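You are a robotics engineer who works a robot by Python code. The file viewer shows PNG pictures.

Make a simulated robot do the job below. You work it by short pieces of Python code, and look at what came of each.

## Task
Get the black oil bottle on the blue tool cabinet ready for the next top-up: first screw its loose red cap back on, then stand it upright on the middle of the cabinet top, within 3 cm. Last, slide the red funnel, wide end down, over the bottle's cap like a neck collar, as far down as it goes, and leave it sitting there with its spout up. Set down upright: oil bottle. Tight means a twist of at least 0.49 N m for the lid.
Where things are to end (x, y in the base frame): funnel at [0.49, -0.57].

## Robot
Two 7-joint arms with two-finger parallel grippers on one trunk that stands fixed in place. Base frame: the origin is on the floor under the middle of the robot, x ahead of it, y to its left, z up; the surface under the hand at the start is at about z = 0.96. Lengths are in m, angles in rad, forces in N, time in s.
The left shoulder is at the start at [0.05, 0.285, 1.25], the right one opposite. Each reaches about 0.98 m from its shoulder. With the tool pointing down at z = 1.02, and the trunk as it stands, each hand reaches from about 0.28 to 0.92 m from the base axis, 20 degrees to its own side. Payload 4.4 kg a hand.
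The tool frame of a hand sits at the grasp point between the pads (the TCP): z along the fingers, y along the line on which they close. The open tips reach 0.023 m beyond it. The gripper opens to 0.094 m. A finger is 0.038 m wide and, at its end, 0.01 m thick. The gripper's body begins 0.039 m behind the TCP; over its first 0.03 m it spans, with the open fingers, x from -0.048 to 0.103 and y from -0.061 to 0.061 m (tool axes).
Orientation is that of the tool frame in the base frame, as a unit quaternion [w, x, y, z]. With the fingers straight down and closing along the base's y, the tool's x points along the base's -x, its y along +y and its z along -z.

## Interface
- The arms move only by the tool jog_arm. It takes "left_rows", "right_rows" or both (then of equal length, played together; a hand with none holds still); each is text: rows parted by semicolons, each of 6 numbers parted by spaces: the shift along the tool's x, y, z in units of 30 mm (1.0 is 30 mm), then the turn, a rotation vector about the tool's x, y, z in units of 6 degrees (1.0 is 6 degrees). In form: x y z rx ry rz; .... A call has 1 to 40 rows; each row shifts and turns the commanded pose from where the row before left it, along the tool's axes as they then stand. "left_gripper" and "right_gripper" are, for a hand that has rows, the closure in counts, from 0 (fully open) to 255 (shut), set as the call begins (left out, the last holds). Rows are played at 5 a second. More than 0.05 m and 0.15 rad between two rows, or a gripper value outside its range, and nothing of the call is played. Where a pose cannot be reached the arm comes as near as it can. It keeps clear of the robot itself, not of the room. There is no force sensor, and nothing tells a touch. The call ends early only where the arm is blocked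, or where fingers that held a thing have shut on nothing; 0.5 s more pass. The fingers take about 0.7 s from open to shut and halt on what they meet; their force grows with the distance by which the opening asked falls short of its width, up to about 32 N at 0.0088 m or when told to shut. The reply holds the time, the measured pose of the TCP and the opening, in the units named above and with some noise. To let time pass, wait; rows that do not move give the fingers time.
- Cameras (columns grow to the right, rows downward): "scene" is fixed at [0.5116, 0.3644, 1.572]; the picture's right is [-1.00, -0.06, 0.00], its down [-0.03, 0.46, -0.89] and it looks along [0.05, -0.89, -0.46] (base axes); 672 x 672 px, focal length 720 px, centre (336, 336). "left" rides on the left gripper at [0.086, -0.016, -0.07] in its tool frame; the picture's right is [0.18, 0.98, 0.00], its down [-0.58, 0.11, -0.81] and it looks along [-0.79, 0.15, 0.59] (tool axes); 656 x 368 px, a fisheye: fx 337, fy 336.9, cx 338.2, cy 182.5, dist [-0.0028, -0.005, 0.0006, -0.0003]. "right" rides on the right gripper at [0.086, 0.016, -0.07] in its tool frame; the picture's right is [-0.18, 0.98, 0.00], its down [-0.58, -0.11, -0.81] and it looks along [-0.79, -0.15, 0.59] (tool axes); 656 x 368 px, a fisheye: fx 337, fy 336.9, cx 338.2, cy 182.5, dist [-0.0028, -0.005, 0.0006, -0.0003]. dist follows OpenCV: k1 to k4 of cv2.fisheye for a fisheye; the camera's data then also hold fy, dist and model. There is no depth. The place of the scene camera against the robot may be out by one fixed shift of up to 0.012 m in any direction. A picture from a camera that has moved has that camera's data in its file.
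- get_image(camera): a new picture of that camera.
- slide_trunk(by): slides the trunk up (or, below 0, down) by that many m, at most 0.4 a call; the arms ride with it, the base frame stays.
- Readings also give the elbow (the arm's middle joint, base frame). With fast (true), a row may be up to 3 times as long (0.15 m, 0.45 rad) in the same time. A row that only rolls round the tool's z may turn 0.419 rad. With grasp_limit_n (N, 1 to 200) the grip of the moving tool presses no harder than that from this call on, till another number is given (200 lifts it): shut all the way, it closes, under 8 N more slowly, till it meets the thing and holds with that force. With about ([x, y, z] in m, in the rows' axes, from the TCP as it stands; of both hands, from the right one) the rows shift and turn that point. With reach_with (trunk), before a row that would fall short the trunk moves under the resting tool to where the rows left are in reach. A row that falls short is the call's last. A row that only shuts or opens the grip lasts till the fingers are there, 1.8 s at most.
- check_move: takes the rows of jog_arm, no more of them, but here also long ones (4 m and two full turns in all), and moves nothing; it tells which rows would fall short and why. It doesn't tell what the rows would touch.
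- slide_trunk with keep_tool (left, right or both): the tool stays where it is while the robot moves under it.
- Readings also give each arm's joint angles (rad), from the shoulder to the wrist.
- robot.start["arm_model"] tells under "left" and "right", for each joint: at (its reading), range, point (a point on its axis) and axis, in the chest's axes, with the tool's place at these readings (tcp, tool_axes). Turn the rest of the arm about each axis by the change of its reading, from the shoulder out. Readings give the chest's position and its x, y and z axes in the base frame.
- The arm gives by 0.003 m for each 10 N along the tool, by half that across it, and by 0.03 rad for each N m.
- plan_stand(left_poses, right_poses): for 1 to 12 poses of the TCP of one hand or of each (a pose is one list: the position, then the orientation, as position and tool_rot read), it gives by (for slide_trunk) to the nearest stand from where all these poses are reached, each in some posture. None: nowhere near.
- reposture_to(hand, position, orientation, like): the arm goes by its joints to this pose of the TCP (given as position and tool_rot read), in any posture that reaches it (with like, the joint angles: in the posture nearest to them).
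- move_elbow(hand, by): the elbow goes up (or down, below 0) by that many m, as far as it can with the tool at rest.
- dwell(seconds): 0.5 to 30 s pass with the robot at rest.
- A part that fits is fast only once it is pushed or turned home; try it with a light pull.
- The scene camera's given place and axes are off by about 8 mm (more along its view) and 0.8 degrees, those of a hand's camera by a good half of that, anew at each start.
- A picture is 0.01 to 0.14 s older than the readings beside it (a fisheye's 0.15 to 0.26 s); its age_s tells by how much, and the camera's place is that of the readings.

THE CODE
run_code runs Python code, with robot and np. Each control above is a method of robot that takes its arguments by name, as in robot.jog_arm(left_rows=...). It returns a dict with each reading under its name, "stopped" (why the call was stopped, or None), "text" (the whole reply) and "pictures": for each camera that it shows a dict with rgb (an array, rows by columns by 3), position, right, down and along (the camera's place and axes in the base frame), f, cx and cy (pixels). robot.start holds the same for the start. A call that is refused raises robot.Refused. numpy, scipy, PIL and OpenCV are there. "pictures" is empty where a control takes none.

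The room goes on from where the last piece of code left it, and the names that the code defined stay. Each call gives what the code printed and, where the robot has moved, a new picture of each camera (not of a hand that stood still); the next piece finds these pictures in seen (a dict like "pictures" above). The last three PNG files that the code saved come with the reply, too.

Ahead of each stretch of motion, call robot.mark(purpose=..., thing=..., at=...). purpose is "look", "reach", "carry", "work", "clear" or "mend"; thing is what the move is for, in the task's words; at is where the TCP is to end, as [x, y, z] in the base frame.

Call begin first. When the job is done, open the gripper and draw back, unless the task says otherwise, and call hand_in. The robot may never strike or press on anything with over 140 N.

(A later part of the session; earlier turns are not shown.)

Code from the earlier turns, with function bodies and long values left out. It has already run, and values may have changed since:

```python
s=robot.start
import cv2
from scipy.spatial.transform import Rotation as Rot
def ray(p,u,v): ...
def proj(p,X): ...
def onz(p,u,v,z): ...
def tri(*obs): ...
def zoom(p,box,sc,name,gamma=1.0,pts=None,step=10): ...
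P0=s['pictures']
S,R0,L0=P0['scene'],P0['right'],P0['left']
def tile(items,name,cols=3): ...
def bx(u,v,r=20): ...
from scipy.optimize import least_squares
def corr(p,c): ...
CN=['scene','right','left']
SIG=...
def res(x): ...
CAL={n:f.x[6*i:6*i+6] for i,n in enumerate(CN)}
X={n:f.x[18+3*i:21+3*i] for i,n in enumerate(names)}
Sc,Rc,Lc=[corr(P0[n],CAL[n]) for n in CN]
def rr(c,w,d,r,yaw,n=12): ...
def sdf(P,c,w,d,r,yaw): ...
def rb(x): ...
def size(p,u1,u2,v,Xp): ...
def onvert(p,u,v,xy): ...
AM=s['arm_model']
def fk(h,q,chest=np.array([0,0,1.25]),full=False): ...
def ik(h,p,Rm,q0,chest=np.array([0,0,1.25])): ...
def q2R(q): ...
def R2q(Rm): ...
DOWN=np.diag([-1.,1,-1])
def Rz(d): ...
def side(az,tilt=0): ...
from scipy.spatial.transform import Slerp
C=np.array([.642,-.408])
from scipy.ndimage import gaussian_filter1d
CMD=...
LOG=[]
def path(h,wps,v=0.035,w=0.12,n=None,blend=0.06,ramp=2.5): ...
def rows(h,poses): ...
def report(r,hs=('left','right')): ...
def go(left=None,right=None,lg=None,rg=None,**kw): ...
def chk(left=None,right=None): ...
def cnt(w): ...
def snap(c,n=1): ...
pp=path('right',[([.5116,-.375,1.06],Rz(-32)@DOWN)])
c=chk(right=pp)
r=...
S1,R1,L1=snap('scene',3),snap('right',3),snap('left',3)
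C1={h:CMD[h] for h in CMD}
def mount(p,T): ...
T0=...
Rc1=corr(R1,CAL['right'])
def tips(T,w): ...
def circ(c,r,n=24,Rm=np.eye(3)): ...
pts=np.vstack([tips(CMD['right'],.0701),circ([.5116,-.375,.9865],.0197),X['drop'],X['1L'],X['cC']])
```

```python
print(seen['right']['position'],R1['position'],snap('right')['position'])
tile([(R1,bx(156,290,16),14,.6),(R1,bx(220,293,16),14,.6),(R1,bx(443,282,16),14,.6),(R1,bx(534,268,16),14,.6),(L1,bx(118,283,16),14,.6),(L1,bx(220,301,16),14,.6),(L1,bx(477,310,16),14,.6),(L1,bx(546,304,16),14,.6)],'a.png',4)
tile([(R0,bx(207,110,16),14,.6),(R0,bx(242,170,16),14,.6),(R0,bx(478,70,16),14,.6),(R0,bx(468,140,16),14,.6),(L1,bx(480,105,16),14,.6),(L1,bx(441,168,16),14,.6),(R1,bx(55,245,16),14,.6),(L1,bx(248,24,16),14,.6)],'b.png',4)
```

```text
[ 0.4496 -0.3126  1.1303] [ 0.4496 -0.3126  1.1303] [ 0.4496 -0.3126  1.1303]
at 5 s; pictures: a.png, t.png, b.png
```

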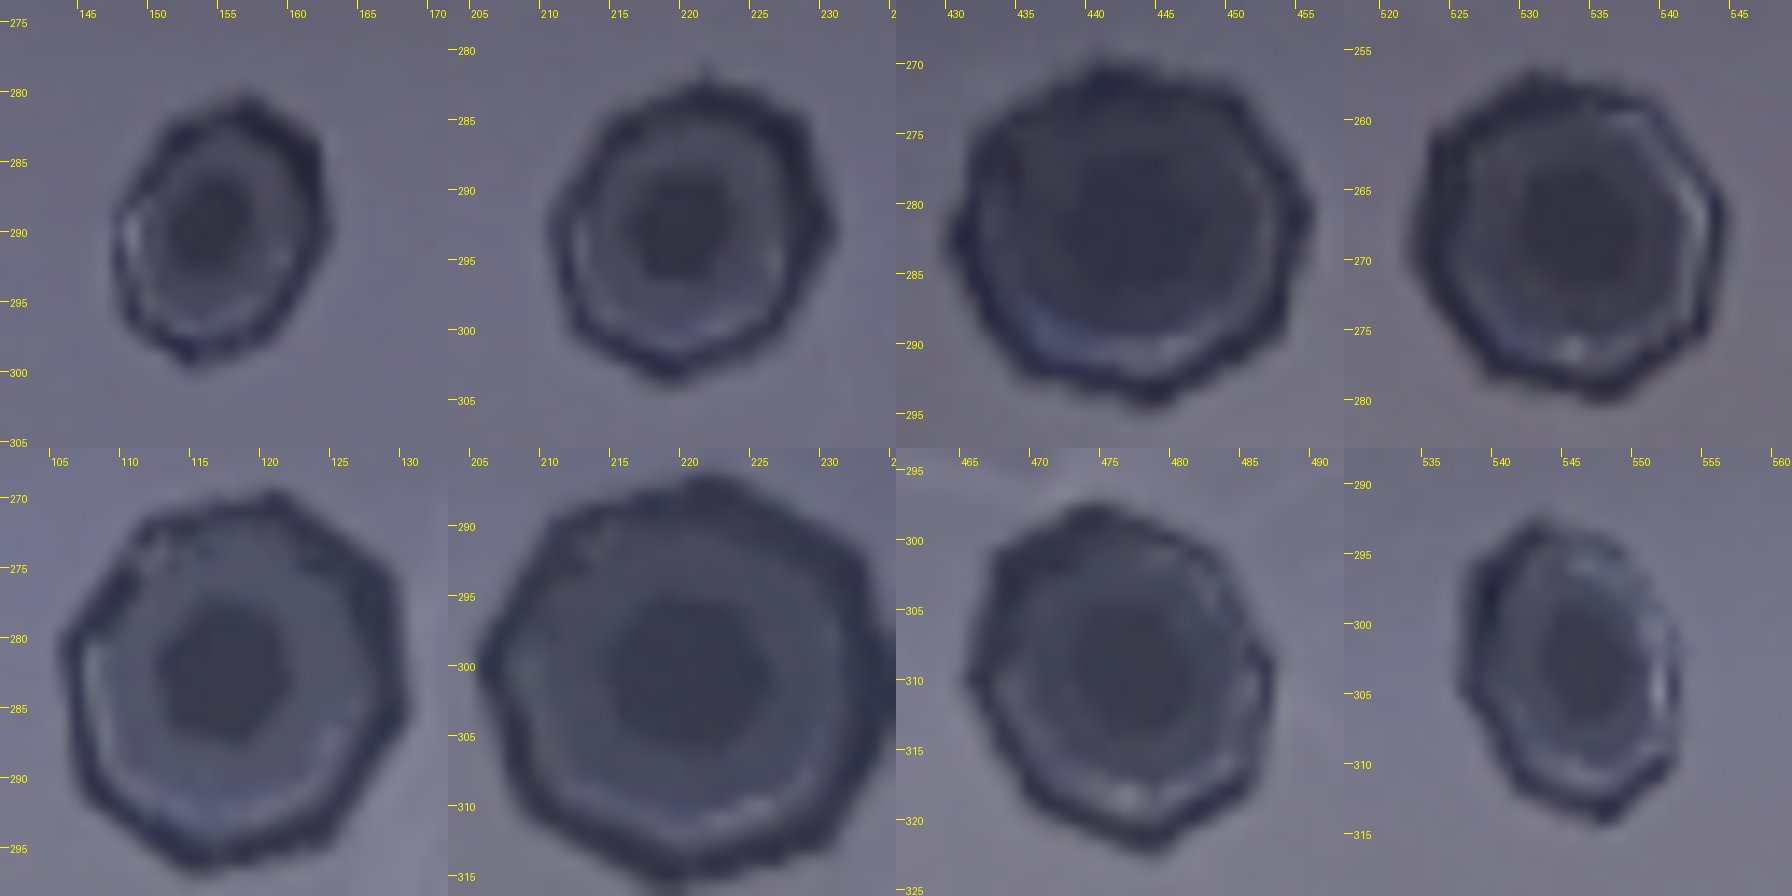

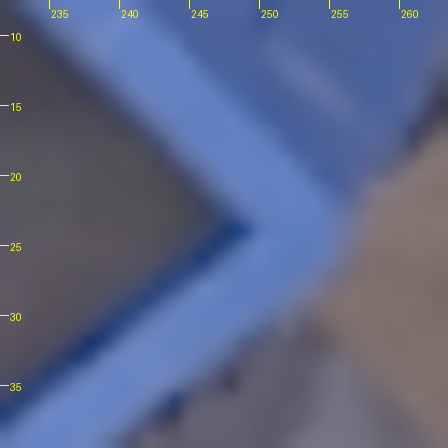

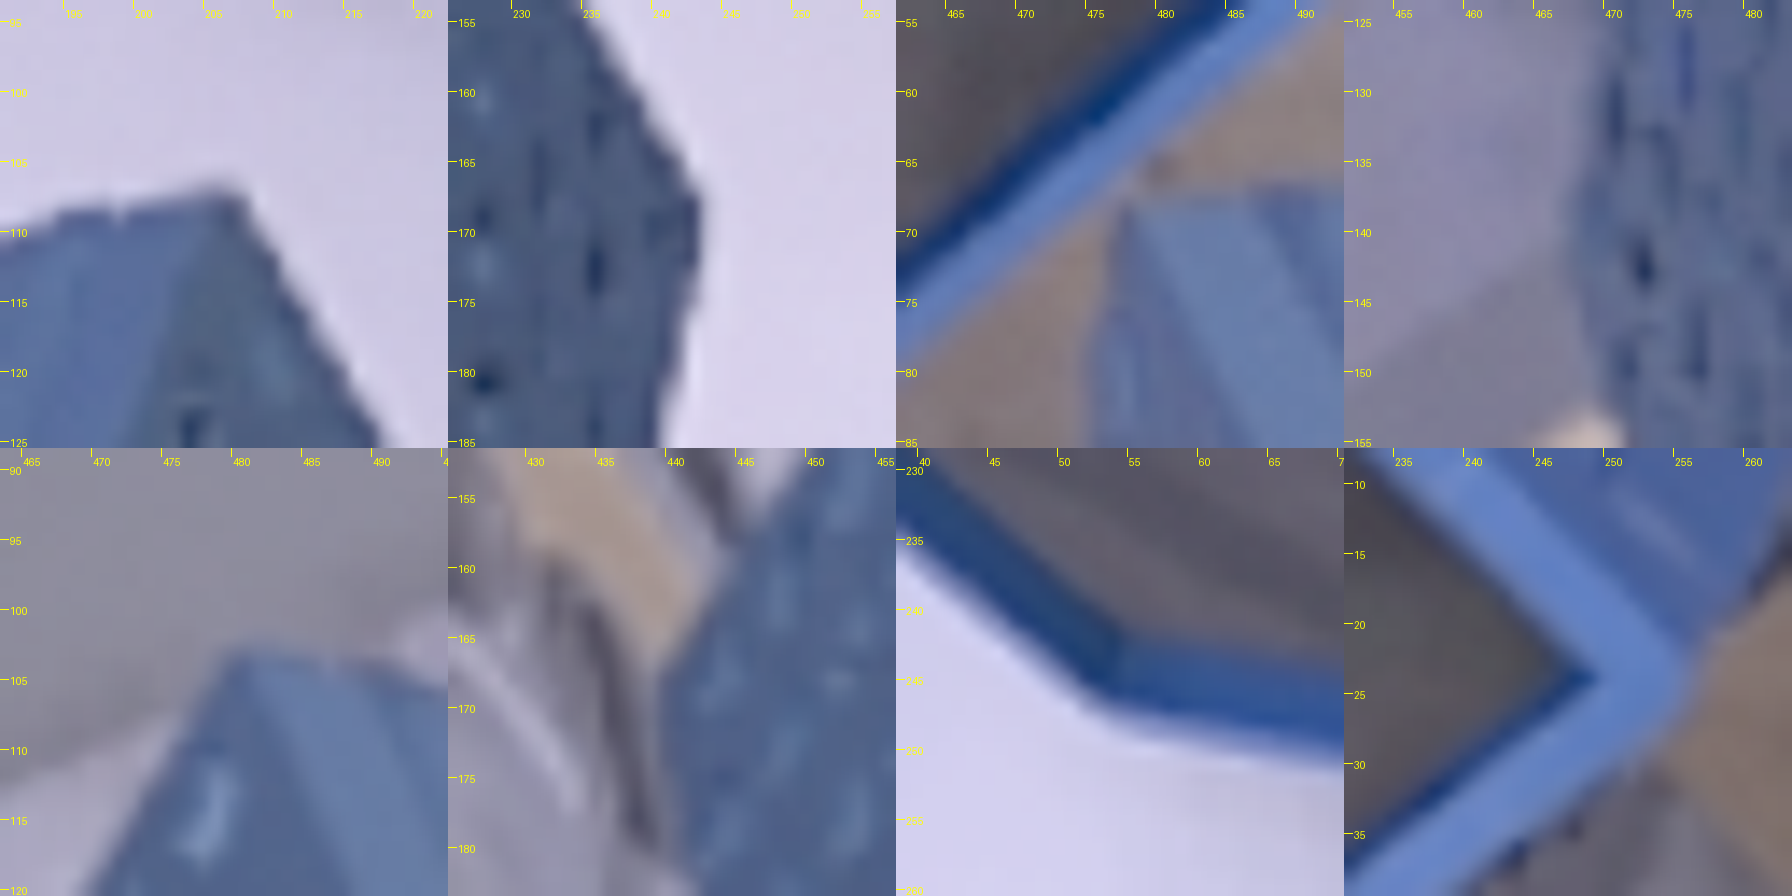

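```python
def orth(M): U,_,Vt=np.linalg.svd(M);return U@Vt
MNT={h:(np.array([.0862,.0162*sg,-.0703]),orth(np.array([[-.185*sg,.9827,0],[-.5818,-.1095*sg,-.806],[-.792,-.149*sg,.592]]).T)) for h,sg in (('right',1),('left',-1))}
def tool_from_pic(p):
    t,M=MNT[p['cam']];Rm=orth(np.array([p['right'],p['down'],p['along']]).T)@M.T;return p['position']-Rm@t,Rm
def cam_at(h,T,c):
    t,M=MNT[h];p=dict(P0[h]);p['position']=T[0]+T[1]@t;p['right'],p['down'],p['along']=(T[1]@M).T;return corr(p,c)
def avgT(Ts,w=None): return np.average([t[0] for t in Ts],0,w),Rot.from_matrix([t[1] for t in Ts]).mean(w).as_matrix()
def rd(r,h): return np.array(r[h+'_position']),q2R(r[h+'_tool_rot'])
ST={'R0':('right',avgT([tool_from_pic(R0),rd(s,'right'),T0['right']])),
    'L0':('left',avgT([tool_from_pic(L0),rd(s,'left'),T0['left']])),
    'R1':('right',avgT([tool_from_pic(R1),rd(LOG[1][0],'right'),C1['right']])),
    'L1':('left',avgT([tool_from_pic(L1),rd(LOG[1][0],'left'),rd(LOG[0][0],'left'),C1['left']]))}
W={'mouth':[('S',265.2,324.3),('R0',433.2,132.5),('L0',88.3,100.3),('L1',56.8,152.7)],
'ftip':[('S',336.9,288.8),('R0',222.7,87.8)],
'drop':[('S',285,443),('R0',426,54.7),('L0',139,31.8),('R1',447.2,199.5),('L1',112.3,64.7)],
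'O':[('S',305,378.3),('L0',98,44),('R0',412.5,71.5)],
'scr':[('S',296.7,457.3),('L0',138.2,16.8),('R1',409,159.7),('L1',112.2,45.7)],
'tab':[('R0',274.8,66.5),('L0',48,31)],
'cA':[('S',114.8,417.7),('R0',378.2,145.8)],
'cB':[('S',311.3,599.8),('R0',533.5,12.8),('L1',250,23.8)],
'cC':[('S',424.5,293.2),('R0',96.3,20.2),('R1',53,247)]}
# circles: name -> init (x,y,z,r), edge obs
CI={'cap':([.5116,-.375,.9865,.0187],[('S',355.2,470.5),('S',384.4,471),('S',369.7,461.5),('S',369.7,479.6),('R1',311.8,50),('R1',385,48),('R1',347,18.3),('R1',348,79.3)])}
# tool points: (station whose tool carries it, observing cam, kind, args, u,v,sig)
TP=[]
for st,uvs in (('R1',[(154.6,289.6),(220.1,292.6),(443.5,281.6),(534.3,267.7)]),('L1',[(117.5,282.6),(220.4,300.7),(477.3,309.5),(546.5,303)])):
    for a,uv in zip([(-1,1),(-1,0),(1,0),(1,1)],uvs):TP.append((st,st,'s',a,*uv,.4))
for a,uv in zip([(-1,1),(-1,0),(1,0),(1,1)],[(411.3,379),(403.8,385.8),(384.8,401.3),(376.5,408.5)]):TP.append(('R1','S','s',a,*uv,.4))
for a,uv in zip([(-1,0),(1,0),(1,1)],[(42.3,5),(81.3,25.7),(93.5,32)]):TP.append(('R1','L1','s',a,*uv,.5))
for st,w,l in (('R1',.0701,[(1,-1,236.3,99.8),(-1,-1,269,165),(1,1,442.6,70),(-1,1,437.5,144)]),('R0',.094,[(1,-1,206.7,106),(-1,-1,244,168),(1,1,477.5,67.3),(-1,1,467.2,140)]),('L1',.094,[(1,1,480,102),(-1,1,438.7,166.5),(1,-1,190,59.5),(-1,-1,201,140)])):
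    for sx,sy,u,v in l:TP.append((st,st,'f',(sx,sy,w),u,v,1.0 if sx>0 else 1.8))
TP+= [('R1','S','f',(1,-1,.0701),402.5,426.5,.7),('R1','S','f',(-1,-1,.0701),377,417,1.)]
def BA(verbose=True,extra=None,xinit={}):
    par={}
    for n in CN:par['c'+n]=CAL[n].copy()
    for n in ST:par['T'+n]=np.zeros(6)
    for n in W:par['X'+n]=X.get(n,np.array([.6,-.4,1.0])).copy()
    for n in CI:par['O'+n]=np.array(CI[n][0],float)
    par['s']=np.array([.026,.022,.042,-.048]);par['f']=np.array([.019,.001,.023]);par['pp']=np.zeros(1)
    for k,v in xinit.items():par[k]=np.array(v,float)
    ks=list(par);ix=np.cumsum([0]+[len(par[k]) for k in ks])
    def un(x):return {k:x[ix[i]:ix[i+1]] for i,k in enumerate(ks)}
    def build(P):
        T={n:(ST[n][1][0]+P['T'+n][:3],Rot.from_rotvec(P['T'+n][3:]).as_matrix()@ST[n][1][1]) for n in ST}
        cams={n:cam_at(ST[n][0],T[n],P['c'+ST[n][0]]) for n in ST};cams['S']=corr(S,P['cscene']);return T,cams
    def res(x):
        P=un(x);T,cams=build(P)
        r=[P['c'+n]/SIG[n] for n in CN]+[P['T'+n]/[.0007,.0007,.0007,.002,.002,.002] for n in ST]
        for n in W:
            for c,u,v in W[n]:r.append((proj(cams[c],P['X'+n])-[u,v])/.5)
        for n in CI:
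            o=P['O'+n]
            for c,u,v in CI[n][1]:
                Y=onz(cams[c],u,v,o[2]);d=Y-o[:3];d/=np.linalg.norm(d);e=proj(cams[c],o[:3]+d*o[3]);tg=proj(cams[c],o[:3]+d*o[3]+1e-4*np.array([-d[1],d[0],0]))-e;tg/=np.linalg.norm(tg)
                r.append([((e[0]-u)*tg[1]-(e[1]-v)*tg[0])/.5])
        for st,c,k,a,u,v,sg in TP:
            pt=[P['s'][0],a[0]*P['s'][1+a[1]],P['s'][3]] if k=='s' else [a[0]*P['f'][0],a[1]*(a[2]/2+P['f'][1]),P['f'][2]]
            r.append((proj(cams[c],T[st][0]+T[st][1]@pt)-[u,v])/sg)
        r.append((P['f']-[.019,.001,.023])/[.0005,.002,.0005]);r.append(P['pp'])
        A,B_,Cc=P['XcA'],P['XcB'],P['XcC']
        r.append([(A[2]-B_[2])/.0003,(A[2]-Cc[2])/.0003,(B_-A)@(Cc-A)/.0002,(A[2]-0.968)/.006]);r.append(((B_+Cc)[:2]/2-[.49,-.57])/.004)
        if extra:r+=extra(P,T,cams)
        return np.concatenate(r)
    f=least_squares(res,np.concatenate([par[k] for k in ks]),x_scale=.001,loss='soft_l1',f_scale=2,max_nfev=25)
    P=un(f.x);SD=un(np.sqrt(np.diag(np.linalg.pinv(f.jac.T@f.jac))))
    print('cost',f.cost,'n',len(f.fun)-len(f.x),'big',[(i,round(v,1)) for i,v in enumerate(f.fun) if abs(v)>2])
    if verbose:
        for k in ks:print(k,P[k],(SD[k]*1000).round(1))
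    for n in CN:CAL[n]=P['c'+n]
    for n in W:X[n]=P['X'+n]
    return (P,)+build(P)
P,T,cams=BA()
Sc=cams['S'];print('cap bottom',onvert(Sc,369.3,484.3,P['Ocap'][:2]),'mat at C',onvert(cams['R1'],55,241.5,X['cC'][:2]),onvert(Sc,424.5,297.7,X['cC'][:2]),(X['cB']+X['cC'])/2)
print(T['R1'][0]-CMD['right'][0],np.degrees(Rot.from_matrix(T['R1'][1]@CMD['right'][1].T).as_rotvec()))
```

```text
cost 76.34896011025702 n 93 big [(14, np.float64(3.0)), (130, np.float64(21.0)), (131, np.float64(10.4))]
cscene [-0.0045  0.005   0.0099 -0.011  -0.0004 -0.0036] [2.5 2.  3.  2.  2.7 2.4]
cright [-0.0027 -0.0011  0.0025 -0.0048  0.0042 -0.0037] [0.2 0.5 1.1 2.3 2.2 1.3]
cleft [ 0.0014 -0.0012  0.0119  0.0001  0.0029  0.0033] [0.2 0.5 1.1 2.5 2.1 1.2]
TR0 [-0.0002  0.0004  0.0003  0.0003 -0.0003  0.0002] [0.7 0.7 0.7 1.6 1.7 1.6]
TL0 [ 0.      0.0002  0.0001  0.0008  0.0004 -0.0003] [0.7 0.7 0.7 1.6 1.7 1.8]
TR1 [-0.0004 -0.0008 -0.0002  0.0004 -0.0007  0.0014] [0.6 0.7 0.6 1.6 1.8 1.7]
TL1 [ 0.0004  0.0001 -0.0002  0.0005 -0.0002  0.0004] [0.6 0.6 0.6 1.6 1.7 1.7]
Xmouth [ 0.6467 -0.4049  1.1713] [1.1 1.  1.2]
Xftip [ 0.5777 -0.704   1.0866] [1.4 1.7 1.7]
Xdrop [ 0.6252 -0.3848  1.0128] [1.1 0.9 1.4]
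XO [ 0.6015 -0.4201  1.0889] [1.1 1.  1.4]
Xscr [ 0.6129 -0.4018  0.9778] [1.2 1.  1.5]
Xtab [ 0.638  -0.6553  0.9623] [2.4 2.3 3.4]
XcA [ 0.8867 -0.4879  0.9698] [1.8 1.8 1.6]
XcB [ 0.5729 -0.1738  0.9698] [1.2 0.9 1.6]
XcC [ 0.4183 -0.9559  0.9698] [1.7 2.8 1.6]
Ocap [ 0.516  -0.3742  0.9828  0.0181] [1.  0.8 1.4 0.2]
s [ 0.0266  0.0218  0.0397 -0.0489] [0.7 0.2 0.4 0.9]
f [0.0186 0.0011 0.0228] [0.3 0.4 0.5]
pp [0.] [1000.]
cap bottom [ 0.516  -0.3742  0.9605] mat at C [ 0.4178 -0.9559  0.9591] [ 0.4173 -0.9558  0.9597] [ 0.4956 -0.5649  0.9698]
[0.0007 0.0006 0.0001] [-0.0726  0.0463  0.0421]
at 5 s; pictures: none, as the robot has not moved
```

```python
TP=[t if not(t[1]=='L1' and t[0]=='R1' and t[3]==(-1,0)) else ('R1','L1','s',(-1,1),42.3,5,.5) for t in TP]
SIG['left'][2]=SIG['right'][2]=.007;SIG['scene'][2]=.014
P,T,cams=BA(False);print(P['Ocap'],P['Xmouth'],CAL)
cap=P['Ocap'][:3].copy()
OFF=T['R1'][0]-CMD['right'][0];print(OFF)
assert np.linalg.norm(cap-[.516,-.3742,.9828])<.002
gp=np.r_[cap[:2]-OFF[:2],cap[2]+.0045]
robot.mark(purpose='reach',thing='red cap',at=list(gp))
r=go(right=path('right',[(gp,None)],v=.022))
r=go(right=[CMD['right']],rg=255)
```

```text
cost 16.087171191480323 n 93 big []
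[ 0.5164 -0.3744  0.9826  0.0181] [ 0.6467 -0.4052  1.1706] {'scene': array([-0.0046,  0.0062,  0.0128, -0.0105, -0.0005, -0.0033]), 'right': array([-0.0027, -0.0013,  0.0037, -0.0039,  0.0038, -0.0037]), 'left': array([ 0.0015, -0.0013,  0.013 ,  0.0006,  0.0015,  0.0039])}
[0.001  0.0008 0.0001]
t 6.3 stopped None chest [-0.0008, 0.0006, 1.1512]
left pos [0.4238, -0.0817, 1.3336] err mm [-0.8  0.3  1.8] rot err deg [ 0.01 -0.    0.01] w 0.0938 
  q [1.96, 0.024, -1.134, 1.501, -1.173, 2.011, -1.489] elbow [0.437, 0.2778, 1.3203]
right pos [0.5159, -0.3749, 0.9883] err mm [0.4 0.3 1.2] rot err deg [-0.08  0.14 -0.05] w 0.0701 
  q [-0.707, 2.299, 0.438, 2.007, -1.197, 1.016, -1.841] elbow [0.2472, -0.5934, 1.354]
t 7.0 stopped None chest [-0.0009, 0.0006, 1.1512]
left pos [0.4237, -0.0818, 1.3336] err mm [-0.9  0.2  1.8] rot err deg [ 0.01 -0.    0.01] w 0.0938 
  q [1.96, 0.024, -1.134, 1.501, -1.173, 2.011, -1.489] elbow [0.4339, 0.2807, 1.3184]
right pos [0.5156, -0.375, 0.9882] err mm [0.1 0.2 1.1] rot err deg [-0.08  0.14 -0.05] w 0.0382 
  q [-0.707, 2.299, 0.438, 2.009, -1.197, 1.016, -1.841] elbow [0.2517, -0.5932, 1.3544]
at 7 s; pictures: scene, right
```

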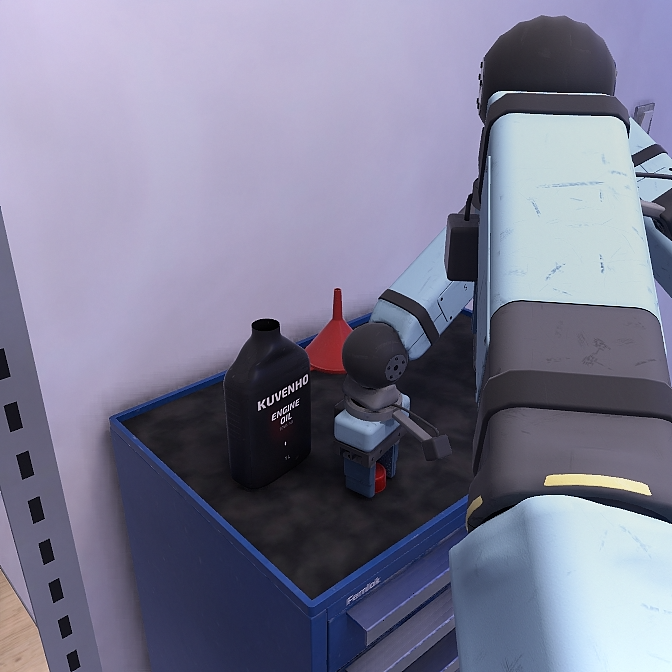

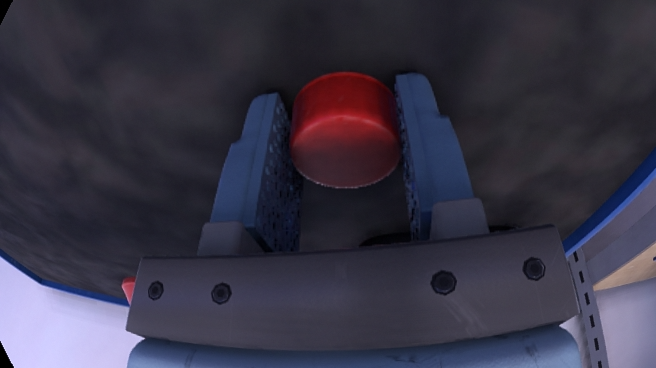

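```python
R2=snap('right',3);r2=r
I4=(np.zeros(3),np.eye(3))
def red_contour(p,seed,th=25):
    a=cv2.resize(p['rgb'],None,fx=4,fy=4,interpolation=cv2.INTER_CUBIC).astype(float)
    m=((a[...,0]-np.maximum(a[...,1],a[...,2]))>th).astype(np.uint8)
    n,lab=cv2.connectedComponents(m);m=(lab==lab[int(seed[1]*4),int(seed[0]*4)]).astype(np.uint8)
    c=max(cv2.findContours(m,cv2.RETR_EXTERNAL,cv2.CHAIN_APPROX_NONE)[0],key=len)[:,0]
    return (c[::12]+.5)/4-.5
def hull_dist(poly,pts):
    h=cv2.convexHull(poly.astype(np.float32),returnPoints=False)[:,0];H=poly[h];E=np.roll(H,-1,0)-H;N=np.c_[E[:,1],-E[:,0]];N/=np.linalg.norm(N,axis=1)[:,None]
    if ((H.mean(0)-H)*N).sum()>0:N=-N
    return ((pts[:,None]-H[None])*N[None]).sum(2).max(1)
def capmodel(x,n=90):
    cx,cy,zt,hh,rad=x
    return np.vstack([circ([cx,cy,zt],rad-.001,n),circ([cx,cy,zt+.001],rad,n),circ([cx,cy,zt+hh],rad,n)])
def fitcap(p):
    ct=cam_at('right',I4,CAL['right']);c=red_contour(p,(345,110),14)
    f=least_squares(lambda x:np.r_[hull_dist(proj(ct,capmodel(x)),c),(x[4]-.0194)/.00003],[0,0,.005,.022,.0194],x_scale=.001,loss='soft_l1')
    print('cap in tool',f.x,'rms',f.fun.std());zoom(p,(240,50,450,220),7,'a.png',.7,proj(ct,capmodel(f.x,40)));return f.x
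cp=fitcap(R2)
# left stand-by and grip paths (checked only)
M=X['mouth'].copy()
for az in (-50,-60,-70):
    a=side(az)[:,2]
    sb=np.r_[M[:2],1.24]-a*.19
    print(az,sb)
    p1=path('left',[(sb,side(az))],n=16);sv=CMD['left'];CMD['left']=p1[-1]
    p2=path('left',[(np.r_[M[:2],1.07]-a*.12,None),(np.r_[M[:2],1.07]-a*.028,None)]);CMD['left']=sv
    chk(left=p1+p2)
```

```text
cap in tool [-0.004  -0.0009  0.0143  0.0197  0.0194] rms 6.397517071770782
-50 [ 0.5246 -0.2597  1.24  ]
left hand would fall short: row 20, 21, 22, 23, 24, 25, 26, 27 (row 20: the arm would meet the other arm; short by 0.022 m and 0.0 rad; the last pose is in reach with the trunk moved by 0.05 m; with reach_with the robot looks for a place from which the rows are in reach)
-60 [ 0.5517 -0.2407  1.24  ]
every row is in reach
-70 [ 0.5817 -0.2267  1.24  ]
every row is in reach
at 7 s; pictures: scene, a.png
```

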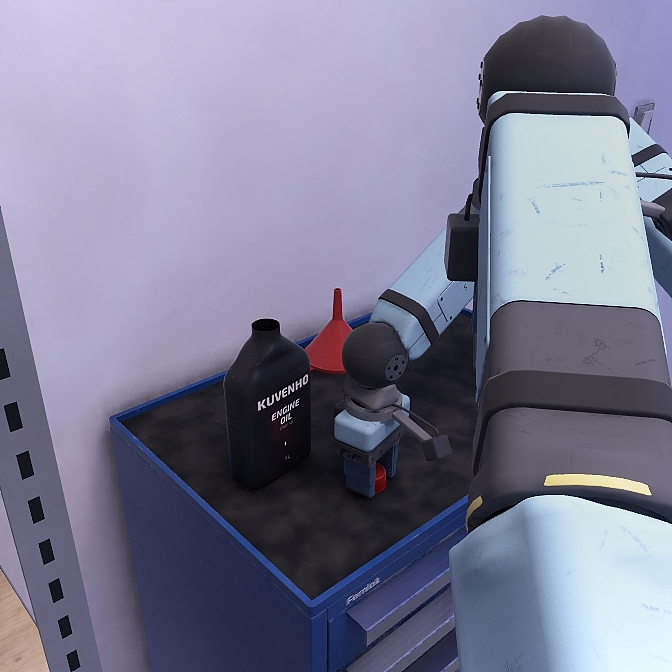

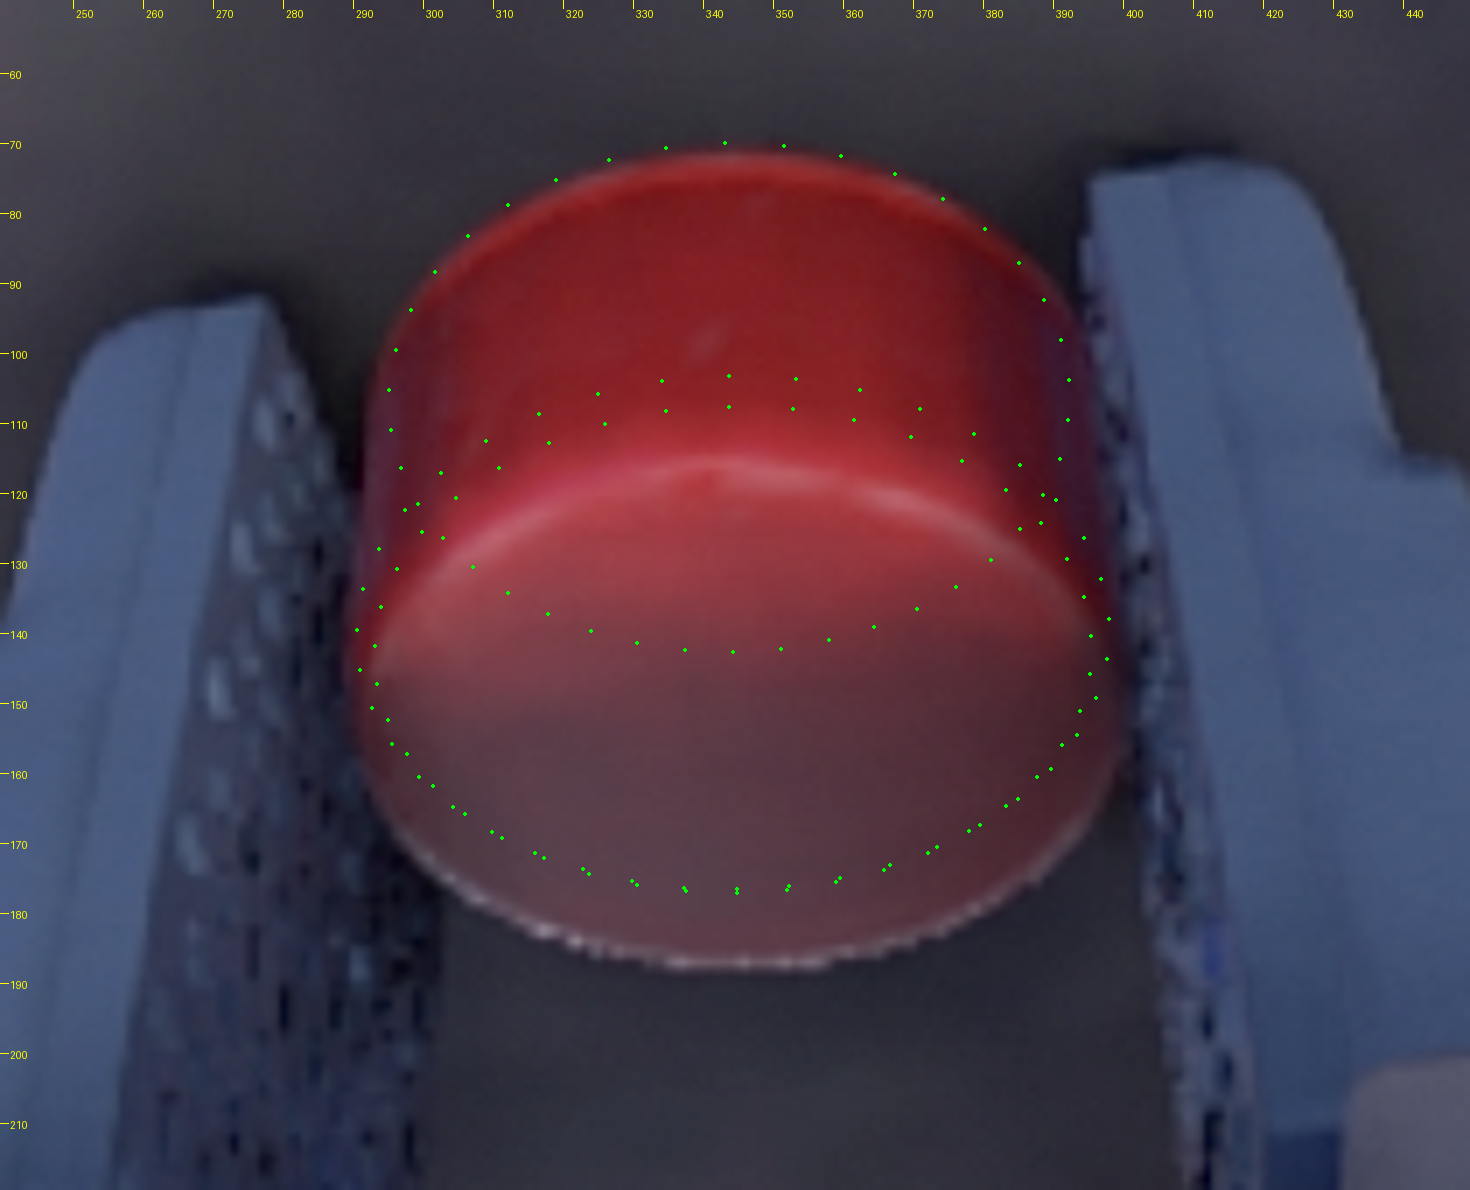

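```python
ct=cam_at('right',I4,CAL['right'])
e=np.array([(342,115.7),(292.5,147),(345,186.7),(397.5,147),(310,126),(380,125),(317,182),(375,181.3)])
f=least_squares(lambda x:hull_dist(proj(ct,circ(x,.0181,120)),e),[0,0,.005],x_scale=.001);print(f.x,f.fun)
f2=least_squares(lambda x:hull_dist(proj(ct,circ([x[0],x[1],.0055],x[2],120)),e),[0,0,.018],x_scale=.001);print(f2.x,f2.fun)
e2=np.array([(344,71),(310,81),(380,80),(291.5,112),(289,145),(400.3,145),(345,187.7),(317,183),(375,182.3)])
f3=least_squares(lambda x:np.r_[hull_dist(proj(ct,capmodel(x)),e2),(x[3]-.0225)/.0003],[0,0,.005,.022,.0194],x_scale=.001);print(f3.x,f3.fun)
print(tool_from_pic(R2)[0]-CMD['right'][0])
c0=CMD['right'][0]
pr=path('right',[([c0[0]+.005,c0[1],1.15],Rz(-22)@DOWN),([.555,-.385,1.235],Rz(-5)@DOWN),([M[0],M[1],1.222],Rz(15)@DOWN)],n=18,blend=.05)
pl=path('left',[(np.r_[M[:2],1.25]-side(-60)[:,2]*.21,side(-60))],n=18)
for (a,b),(c,d) in zip(pr,pl):print(a,c,(c-.162*d[:,2]),round(np.linalg.norm(a+b@[.1,0,-.07]-c),3))
chk(left=pl,right=pr)
q=np.array(r['right_joint angles'])
for a,b in pr:q,_=ik('right',a,b,q,np.array([0,0,1.15]))
print(q)
```

```text
[-0.0012 -0.0002  0.0072] [ 0.9717 -0.2225 -0.1329 -0.5452 -0.3588 -0.0891  0.1198  0.6442]
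[0.0008 0.0001 0.0177] [ 0.9717 -0.2225 -0.1329 -0.5452 -0.3588 -0.0891  0.1198  0.6442]
[ 0.0001 -0.0001  0.0058  0.0225  0.019 ] [-0.6085 -0.4085  1.2712  1.287  -0.7012 -0.7492 -0.2774 -0.241   0.5334
  0.0015]
[0.0008 0.0001 0.0013]
[ 0.5156 -0.3752  0.9916] [ 0.4261 -0.0838  1.3308] [ 0.428  -0.0805  1.4927] 0.36
[ 0.516  -0.3752  1.0054] [ 0.4306 -0.0893  1.3276] [ 0.4376 -0.0758  1.4889] 0.344
[ 0.5167 -0.3752  1.0282] [ 0.4381 -0.0983  1.3224] [ 0.4523 -0.0675  1.4808] 0.32
[ 0.5174 -0.3752  1.0511] [ 0.4456 -0.1074  1.3171] [ 0.4649 -0.059   1.4705] 0.296
[ 0.5181 -0.3752  1.074 ] [ 0.4531 -0.1164  1.3119] [ 0.4754 -0.0507  1.4583] 0.273
[ 0.5188 -0.3752  1.0969] [ 0.4606 -0.1255  1.3066] [ 0.4837 -0.043   1.4441] 0.252
[ 0.5196 -0.3752  1.1197] [ 0.4681 -0.1346  1.3014] [ 0.4898 -0.0364  1.4284] 0.233
[ 0.5216 -0.3756  1.1423] [ 0.4756 -0.1436  1.2961] [ 0.4937 -0.0311  1.4113] 0.216
[ 0.5269 -0.377   1.1642] [ 0.4831 -0.1527  1.2909] [ 0.4955 -0.0276  1.3931] 0.206
[ 0.5349 -0.3793  1.1854] [ 0.4906 -0.1618  1.2857] [ 0.4954 -0.0261  1.374 ] 0.201
[ 0.5436 -0.3817  1.2062] [ 0.4982 -0.1708  1.2804] [ 0.4934 -0.0269  1.3546] 0.2
[ 0.554  -0.3845  1.2236] [ 0.5057 -0.1799  1.2752] [ 0.4899 -0.0302  1.335 ] 0.201
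[ 0.5694 -0.3881  1.231 ] [ 0.5132 -0.1889  1.2699] [ 0.4852 -0.0361  1.3157] 0.203
[ 0.589  -0.3925  1.2301] [ 0.5207 -0.198   1.2647] [ 0.4794 -0.0447  1.2969] 0.204
[ 0.6096 -0.3971  1.2273] [ 0.5282 -0.2071  1.2594] [ 0.4729 -0.056   1.279 ] 0.206
[ 0.6302 -0.4016  1.2243] [ 0.5357 -0.2161  1.2542] [ 0.4661 -0.07    1.2623] 0.209
[ 0.6426 -0.4043  1.2226] [ 0.5402 -0.2216  1.251 ] [ 0.462  -0.0797  1.253 ] 0.211
[ 0.6467 -0.4052  1.222 ] [ 0.5417 -0.2234  1.25  ] [ 0.4607 -0.0831  1.25  ] 0.212
every row is in reach
[-0.713   2.423   0.7587  1.4039 -0.9473  1.5351 -2.9902]
at 7 s; pictures: scene
```

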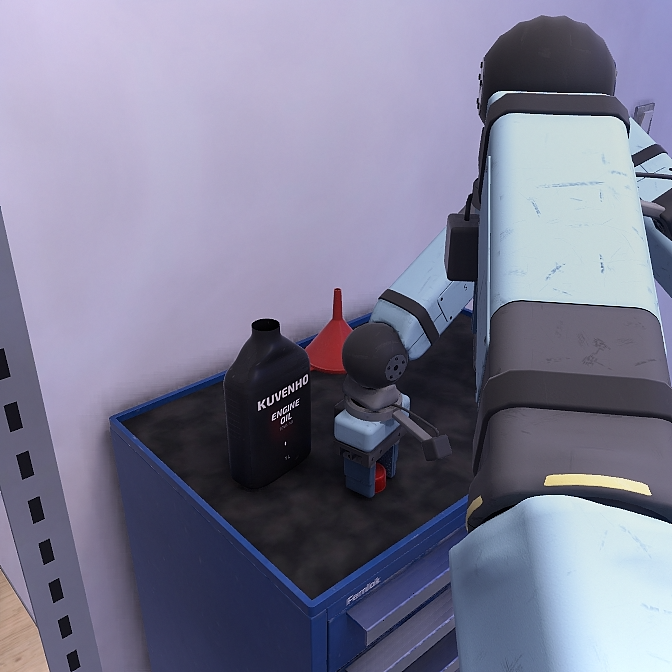

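```python
pr=path('right',[([c0[0]+.005,c0[1],1.15],Rz(-24)@DOWN),([.555,-.385,1.232],Rz(-8)@DOWN),([M[0]-.0006,M[1]-.0004,1.221],Rz(10)@DOWN)],n=17,blend=.05)
pl=path('left',[(np.r_[M[:2],1.255]-side(-56)[:,2]*.21,side(-60))],n=17)
c=chk(left=pl,right=pr)
assert 'every row' in c['text']
robot.mark(purpose='carry',thing='red cap',at=[float(M[0]),float(M[1]),1.185])
r=go(left=pl,right=pr);print(r['text'])
```

```text
every row is in reach
Traceback (most recent call last):
  File "code15", line 7, in <module>
    r=go(left=pl,right=pr);print(r['text'])
  File "code8", line 36, in go
    r=robot.jog_arm(**a)
Refused: row 3 steps farther than a row can; nothing moved
at 7 s; pictures: scene
```

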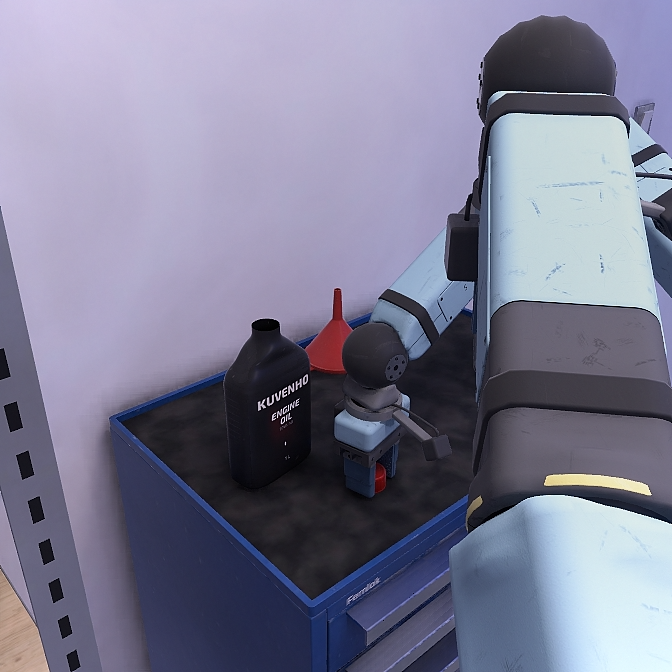

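```python
pr=path('right',[([c0[0]+.005,c0[1],1.15],Rz(-24)@DOWN),([.555,-.385,1.232],Rz(-8)@DOWN),([M[0]-.0006,M[1]-.0004,1.221],Rz(10)@DOWN)],n=20,blend=.05)
pl=path('left',[(np.r_[M[:2],1.255]-side(-56)[:,2]*.21,side(-60))],n=20)
print(max(Rot.from_matrix(pl[i][1].T@pl[i+1][1]).magnitude() for i in range(19)))
r=go(left=pl,right=pr);print(r['text'])
```

```text
0.13743513679921626
t 11.5 stopped None chest [-0.001, 0.0007, 1.1516]
left pos [0.5289, -0.2308, 1.2545] err mm [-0.4  0.3 -0.5] rot err deg [-0.28  0.16  0.13] w 0.0938 
  q [1.285, -0.045, -1.038, 1.749, -2.709, 0.805, 0.731] elbow [0.4548, 0.2507, 1.0426]
right pos [0.6452, -0.4076, 1.2204] err mm [-0.9 -2.  -0.6] rot err deg [-0.12  0.1  -0.13] w 0.0382 
  q [-0.778, 2.374, 0.883, 1.41, -1.03, 1.592, -2.864] elbow [0.281, -0.5646, 1.3629]
time_s: 11.5
left_position: [0.5289, -0.2308, 1.2545]
left_tool_rot: [0.355, 0.613, -0.351, 0.613]
left_gripper_width: 0.0938
left_joint angles: [1.285, -0.045, -1.038, 1.749, -2.709, 0.805, 0.731]
left_elbow: [0.4548, 0.2507, 1.0426]
right_position: [0.6452, -0.4076, 1.2204]
right_tool_rot: [-0.001, -0.086, 0.996, -0.001]
right_gripper_width: 0.0382
right_joint angles: [-0.778, 2.374, 0.883, 1.41, -1.03, 1.592, -2.864]
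right_elbow: [0.281, -0.5646, 1.3629]
left joints allow a turn about the tool's z of: [4.363, -1.222]
right joints allow a turn about the tool's z of: [5.934, -0.175]
trunk travel left (down, up): [-0.23, 0.334]
chest position: [-0.001, 0.0007, 1.1516]
chest axes: [[1.0, 0.0, 0.0001], [0.0, 1.0, -0.0001], [-0.0001, 0.0001, 1.0]]
at 11 s; pictures: scene, right, left
```

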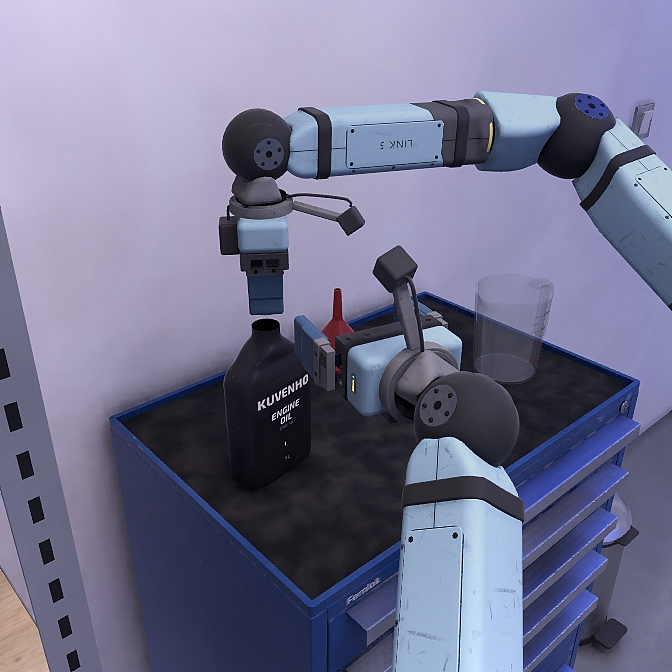

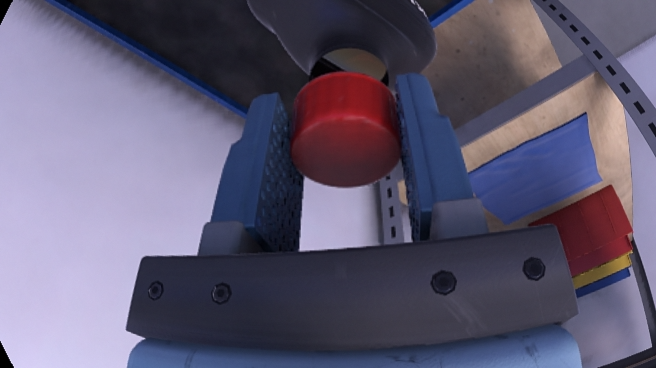

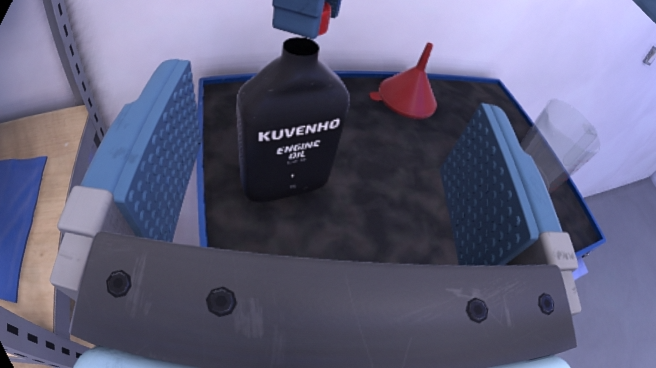

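```python
S3,R3,L3=snap('scene',3),snap('right',3),snap('left',3);r3=r
ST['R3']=('right',avgT([tool_from_pic(R3),rd(r,'right'),(CMD['right'][0]+[.0004,0,.0004],CMD['right'][1])]))
ST['L3']=('left',avgT([tool_from_pic(L3),rd(r,'left'),CMD['left']]))
print(tool_from_pic(R3)[0]-CMD['right'][0],tool_from_pic(L3)[0]-CMD['left'][0])
T3=ST['R3'][1]
pts=np.vstack([circ(M,.017),tips(T3,.0404),circ(T3[0]-[0,0,.028],.0192)])
zoom(R3,(280,20,420,130),11,'a.png',.7,proj(cam_at('right',T3,CAL['right']),pts))
zoom(L3,(260,0,350,80),14,'b.png',.7,proj(cam_at('left',ST['L3'][1],CAL['left']),pts))
zoom(S3,(225,245,305,345),12,'c.png',.7,proj(cams['S'],pts))
```

```text
[-0.0008  0.     -0.0023] [-0.0008 -0.0007 -0.0002]
at 11 s; pictures: a.png, b.png, c.png
```

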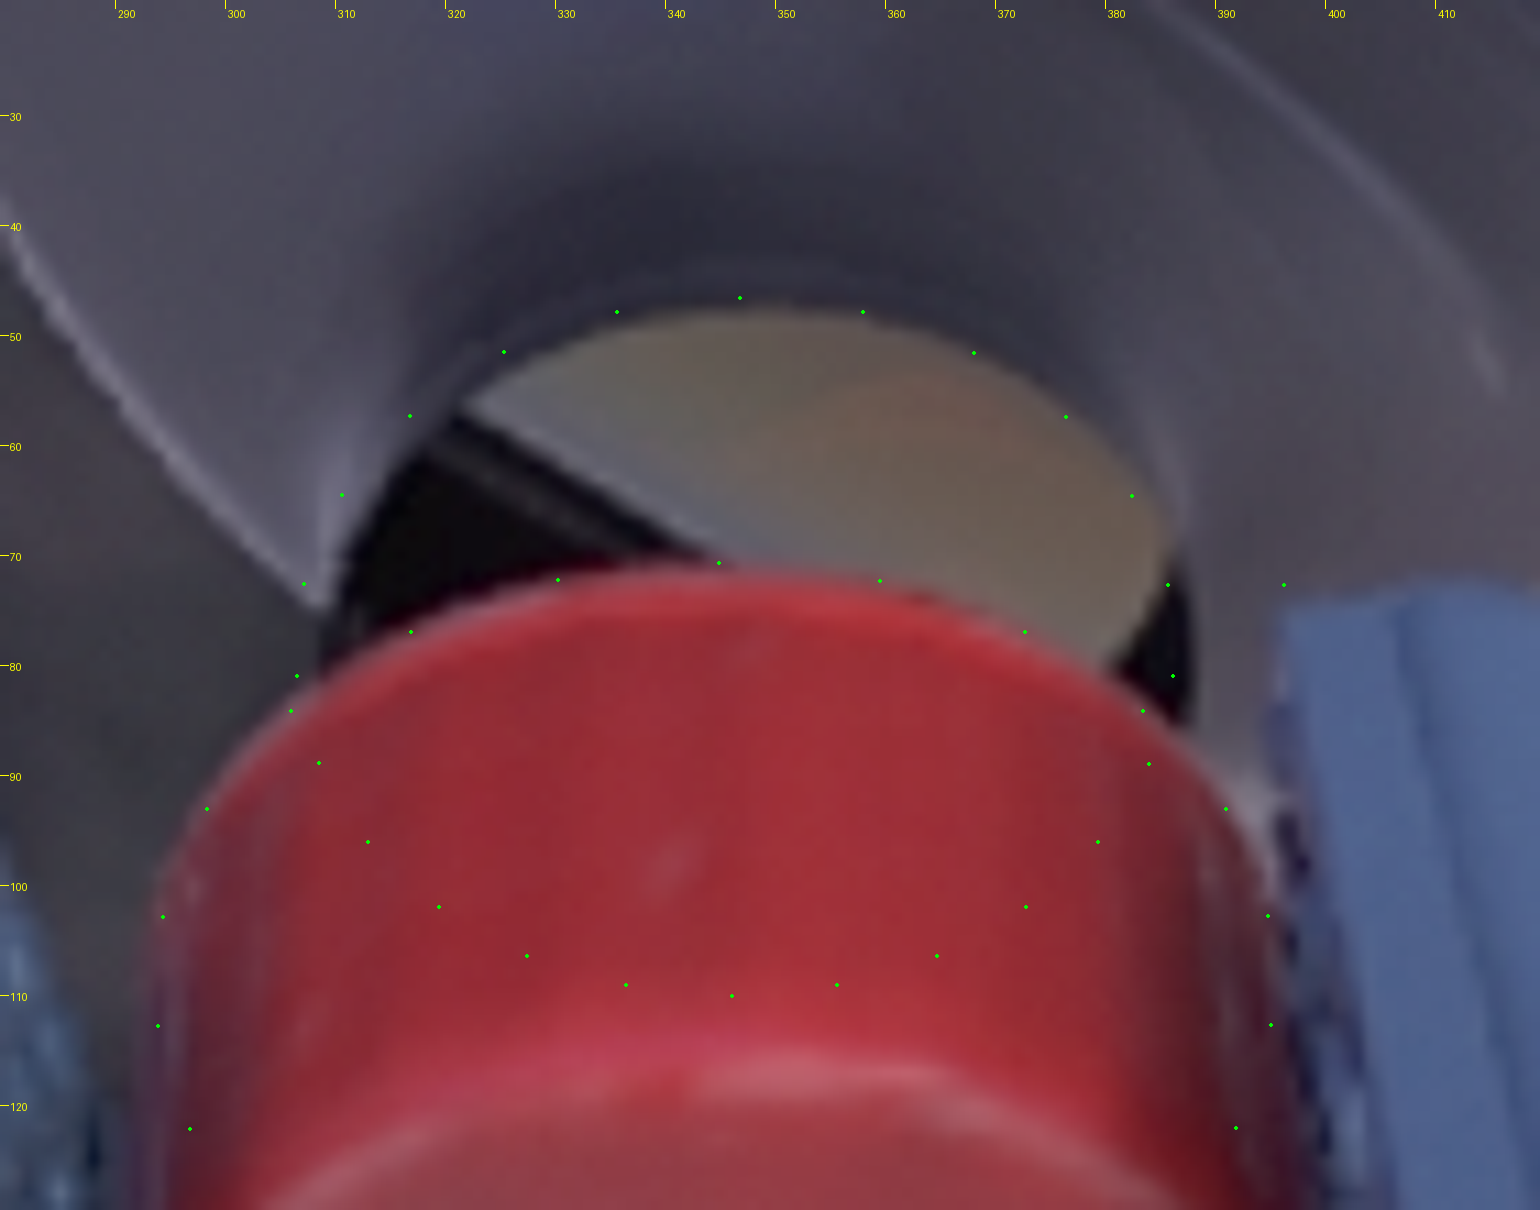

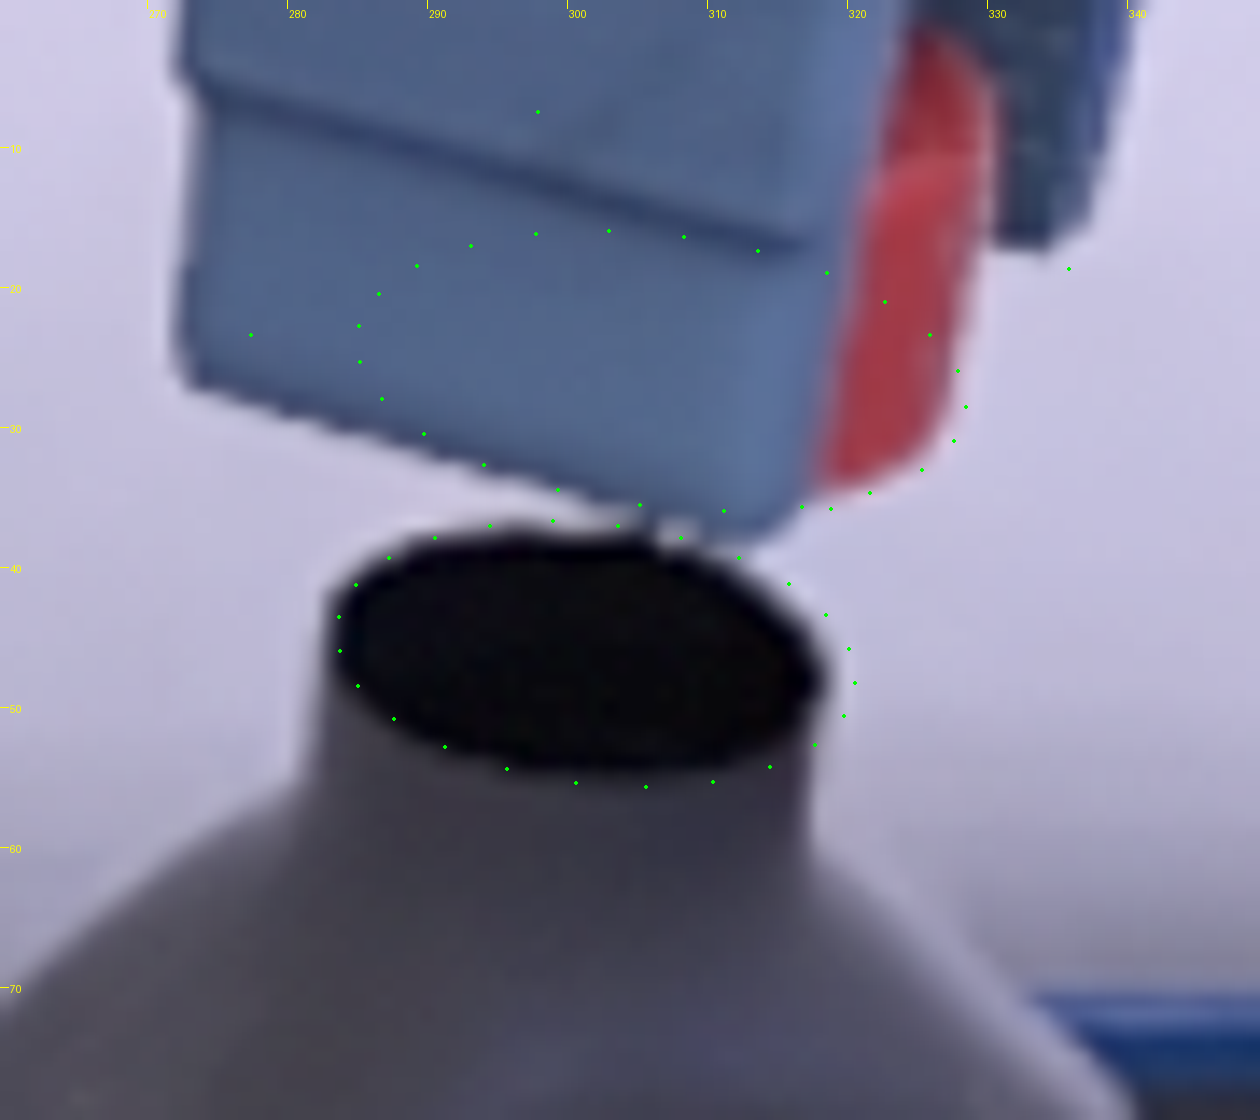

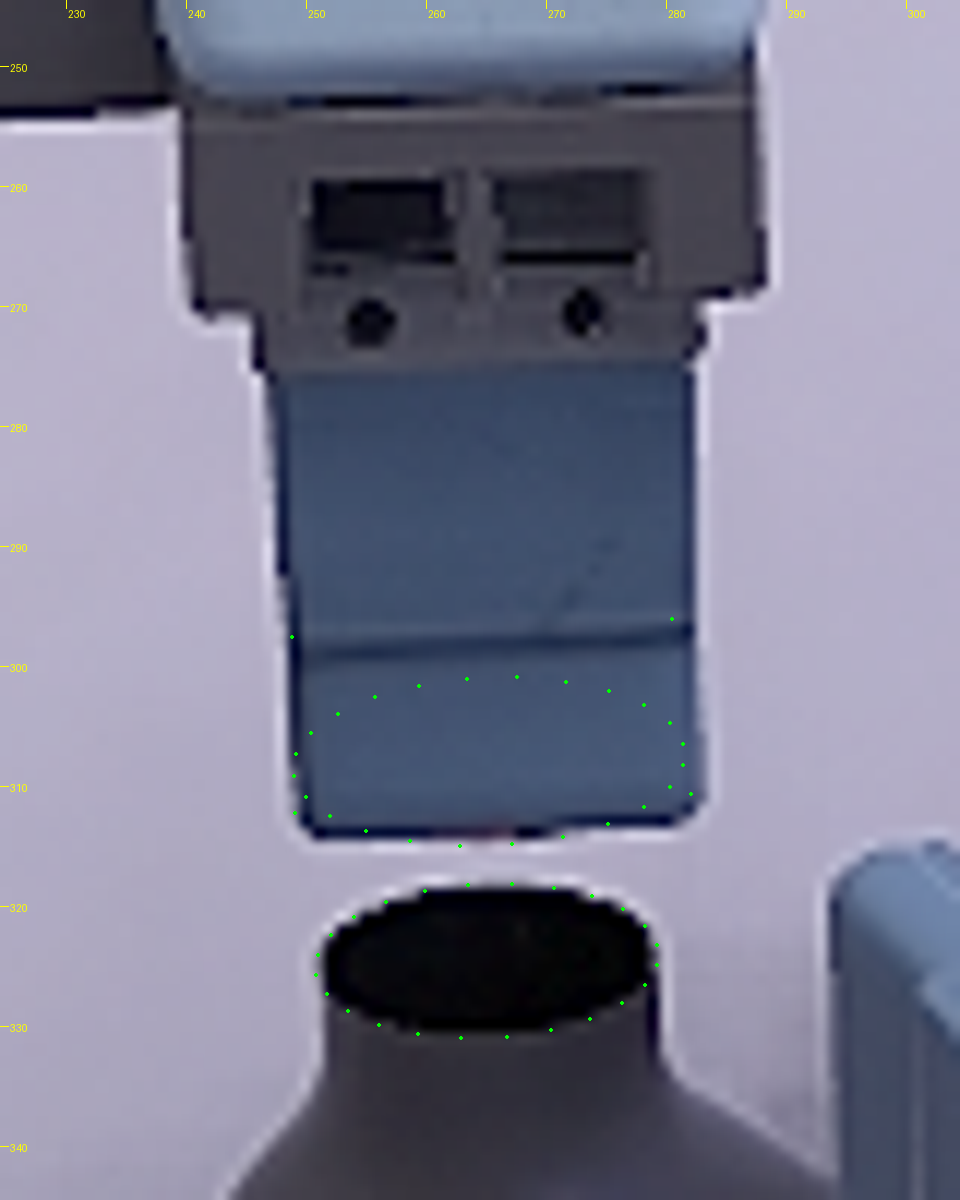

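```python
zoom(L3,(355,30,515,130),10,'a.png',.7)
zoom(L3,(190,60,360,210),8,'b.png',.6)
zoom(S3,(460,260,660,420),7,'c.png',.7)
```

```text
at 11 s; pictures: a.png, b.png, c.png
```

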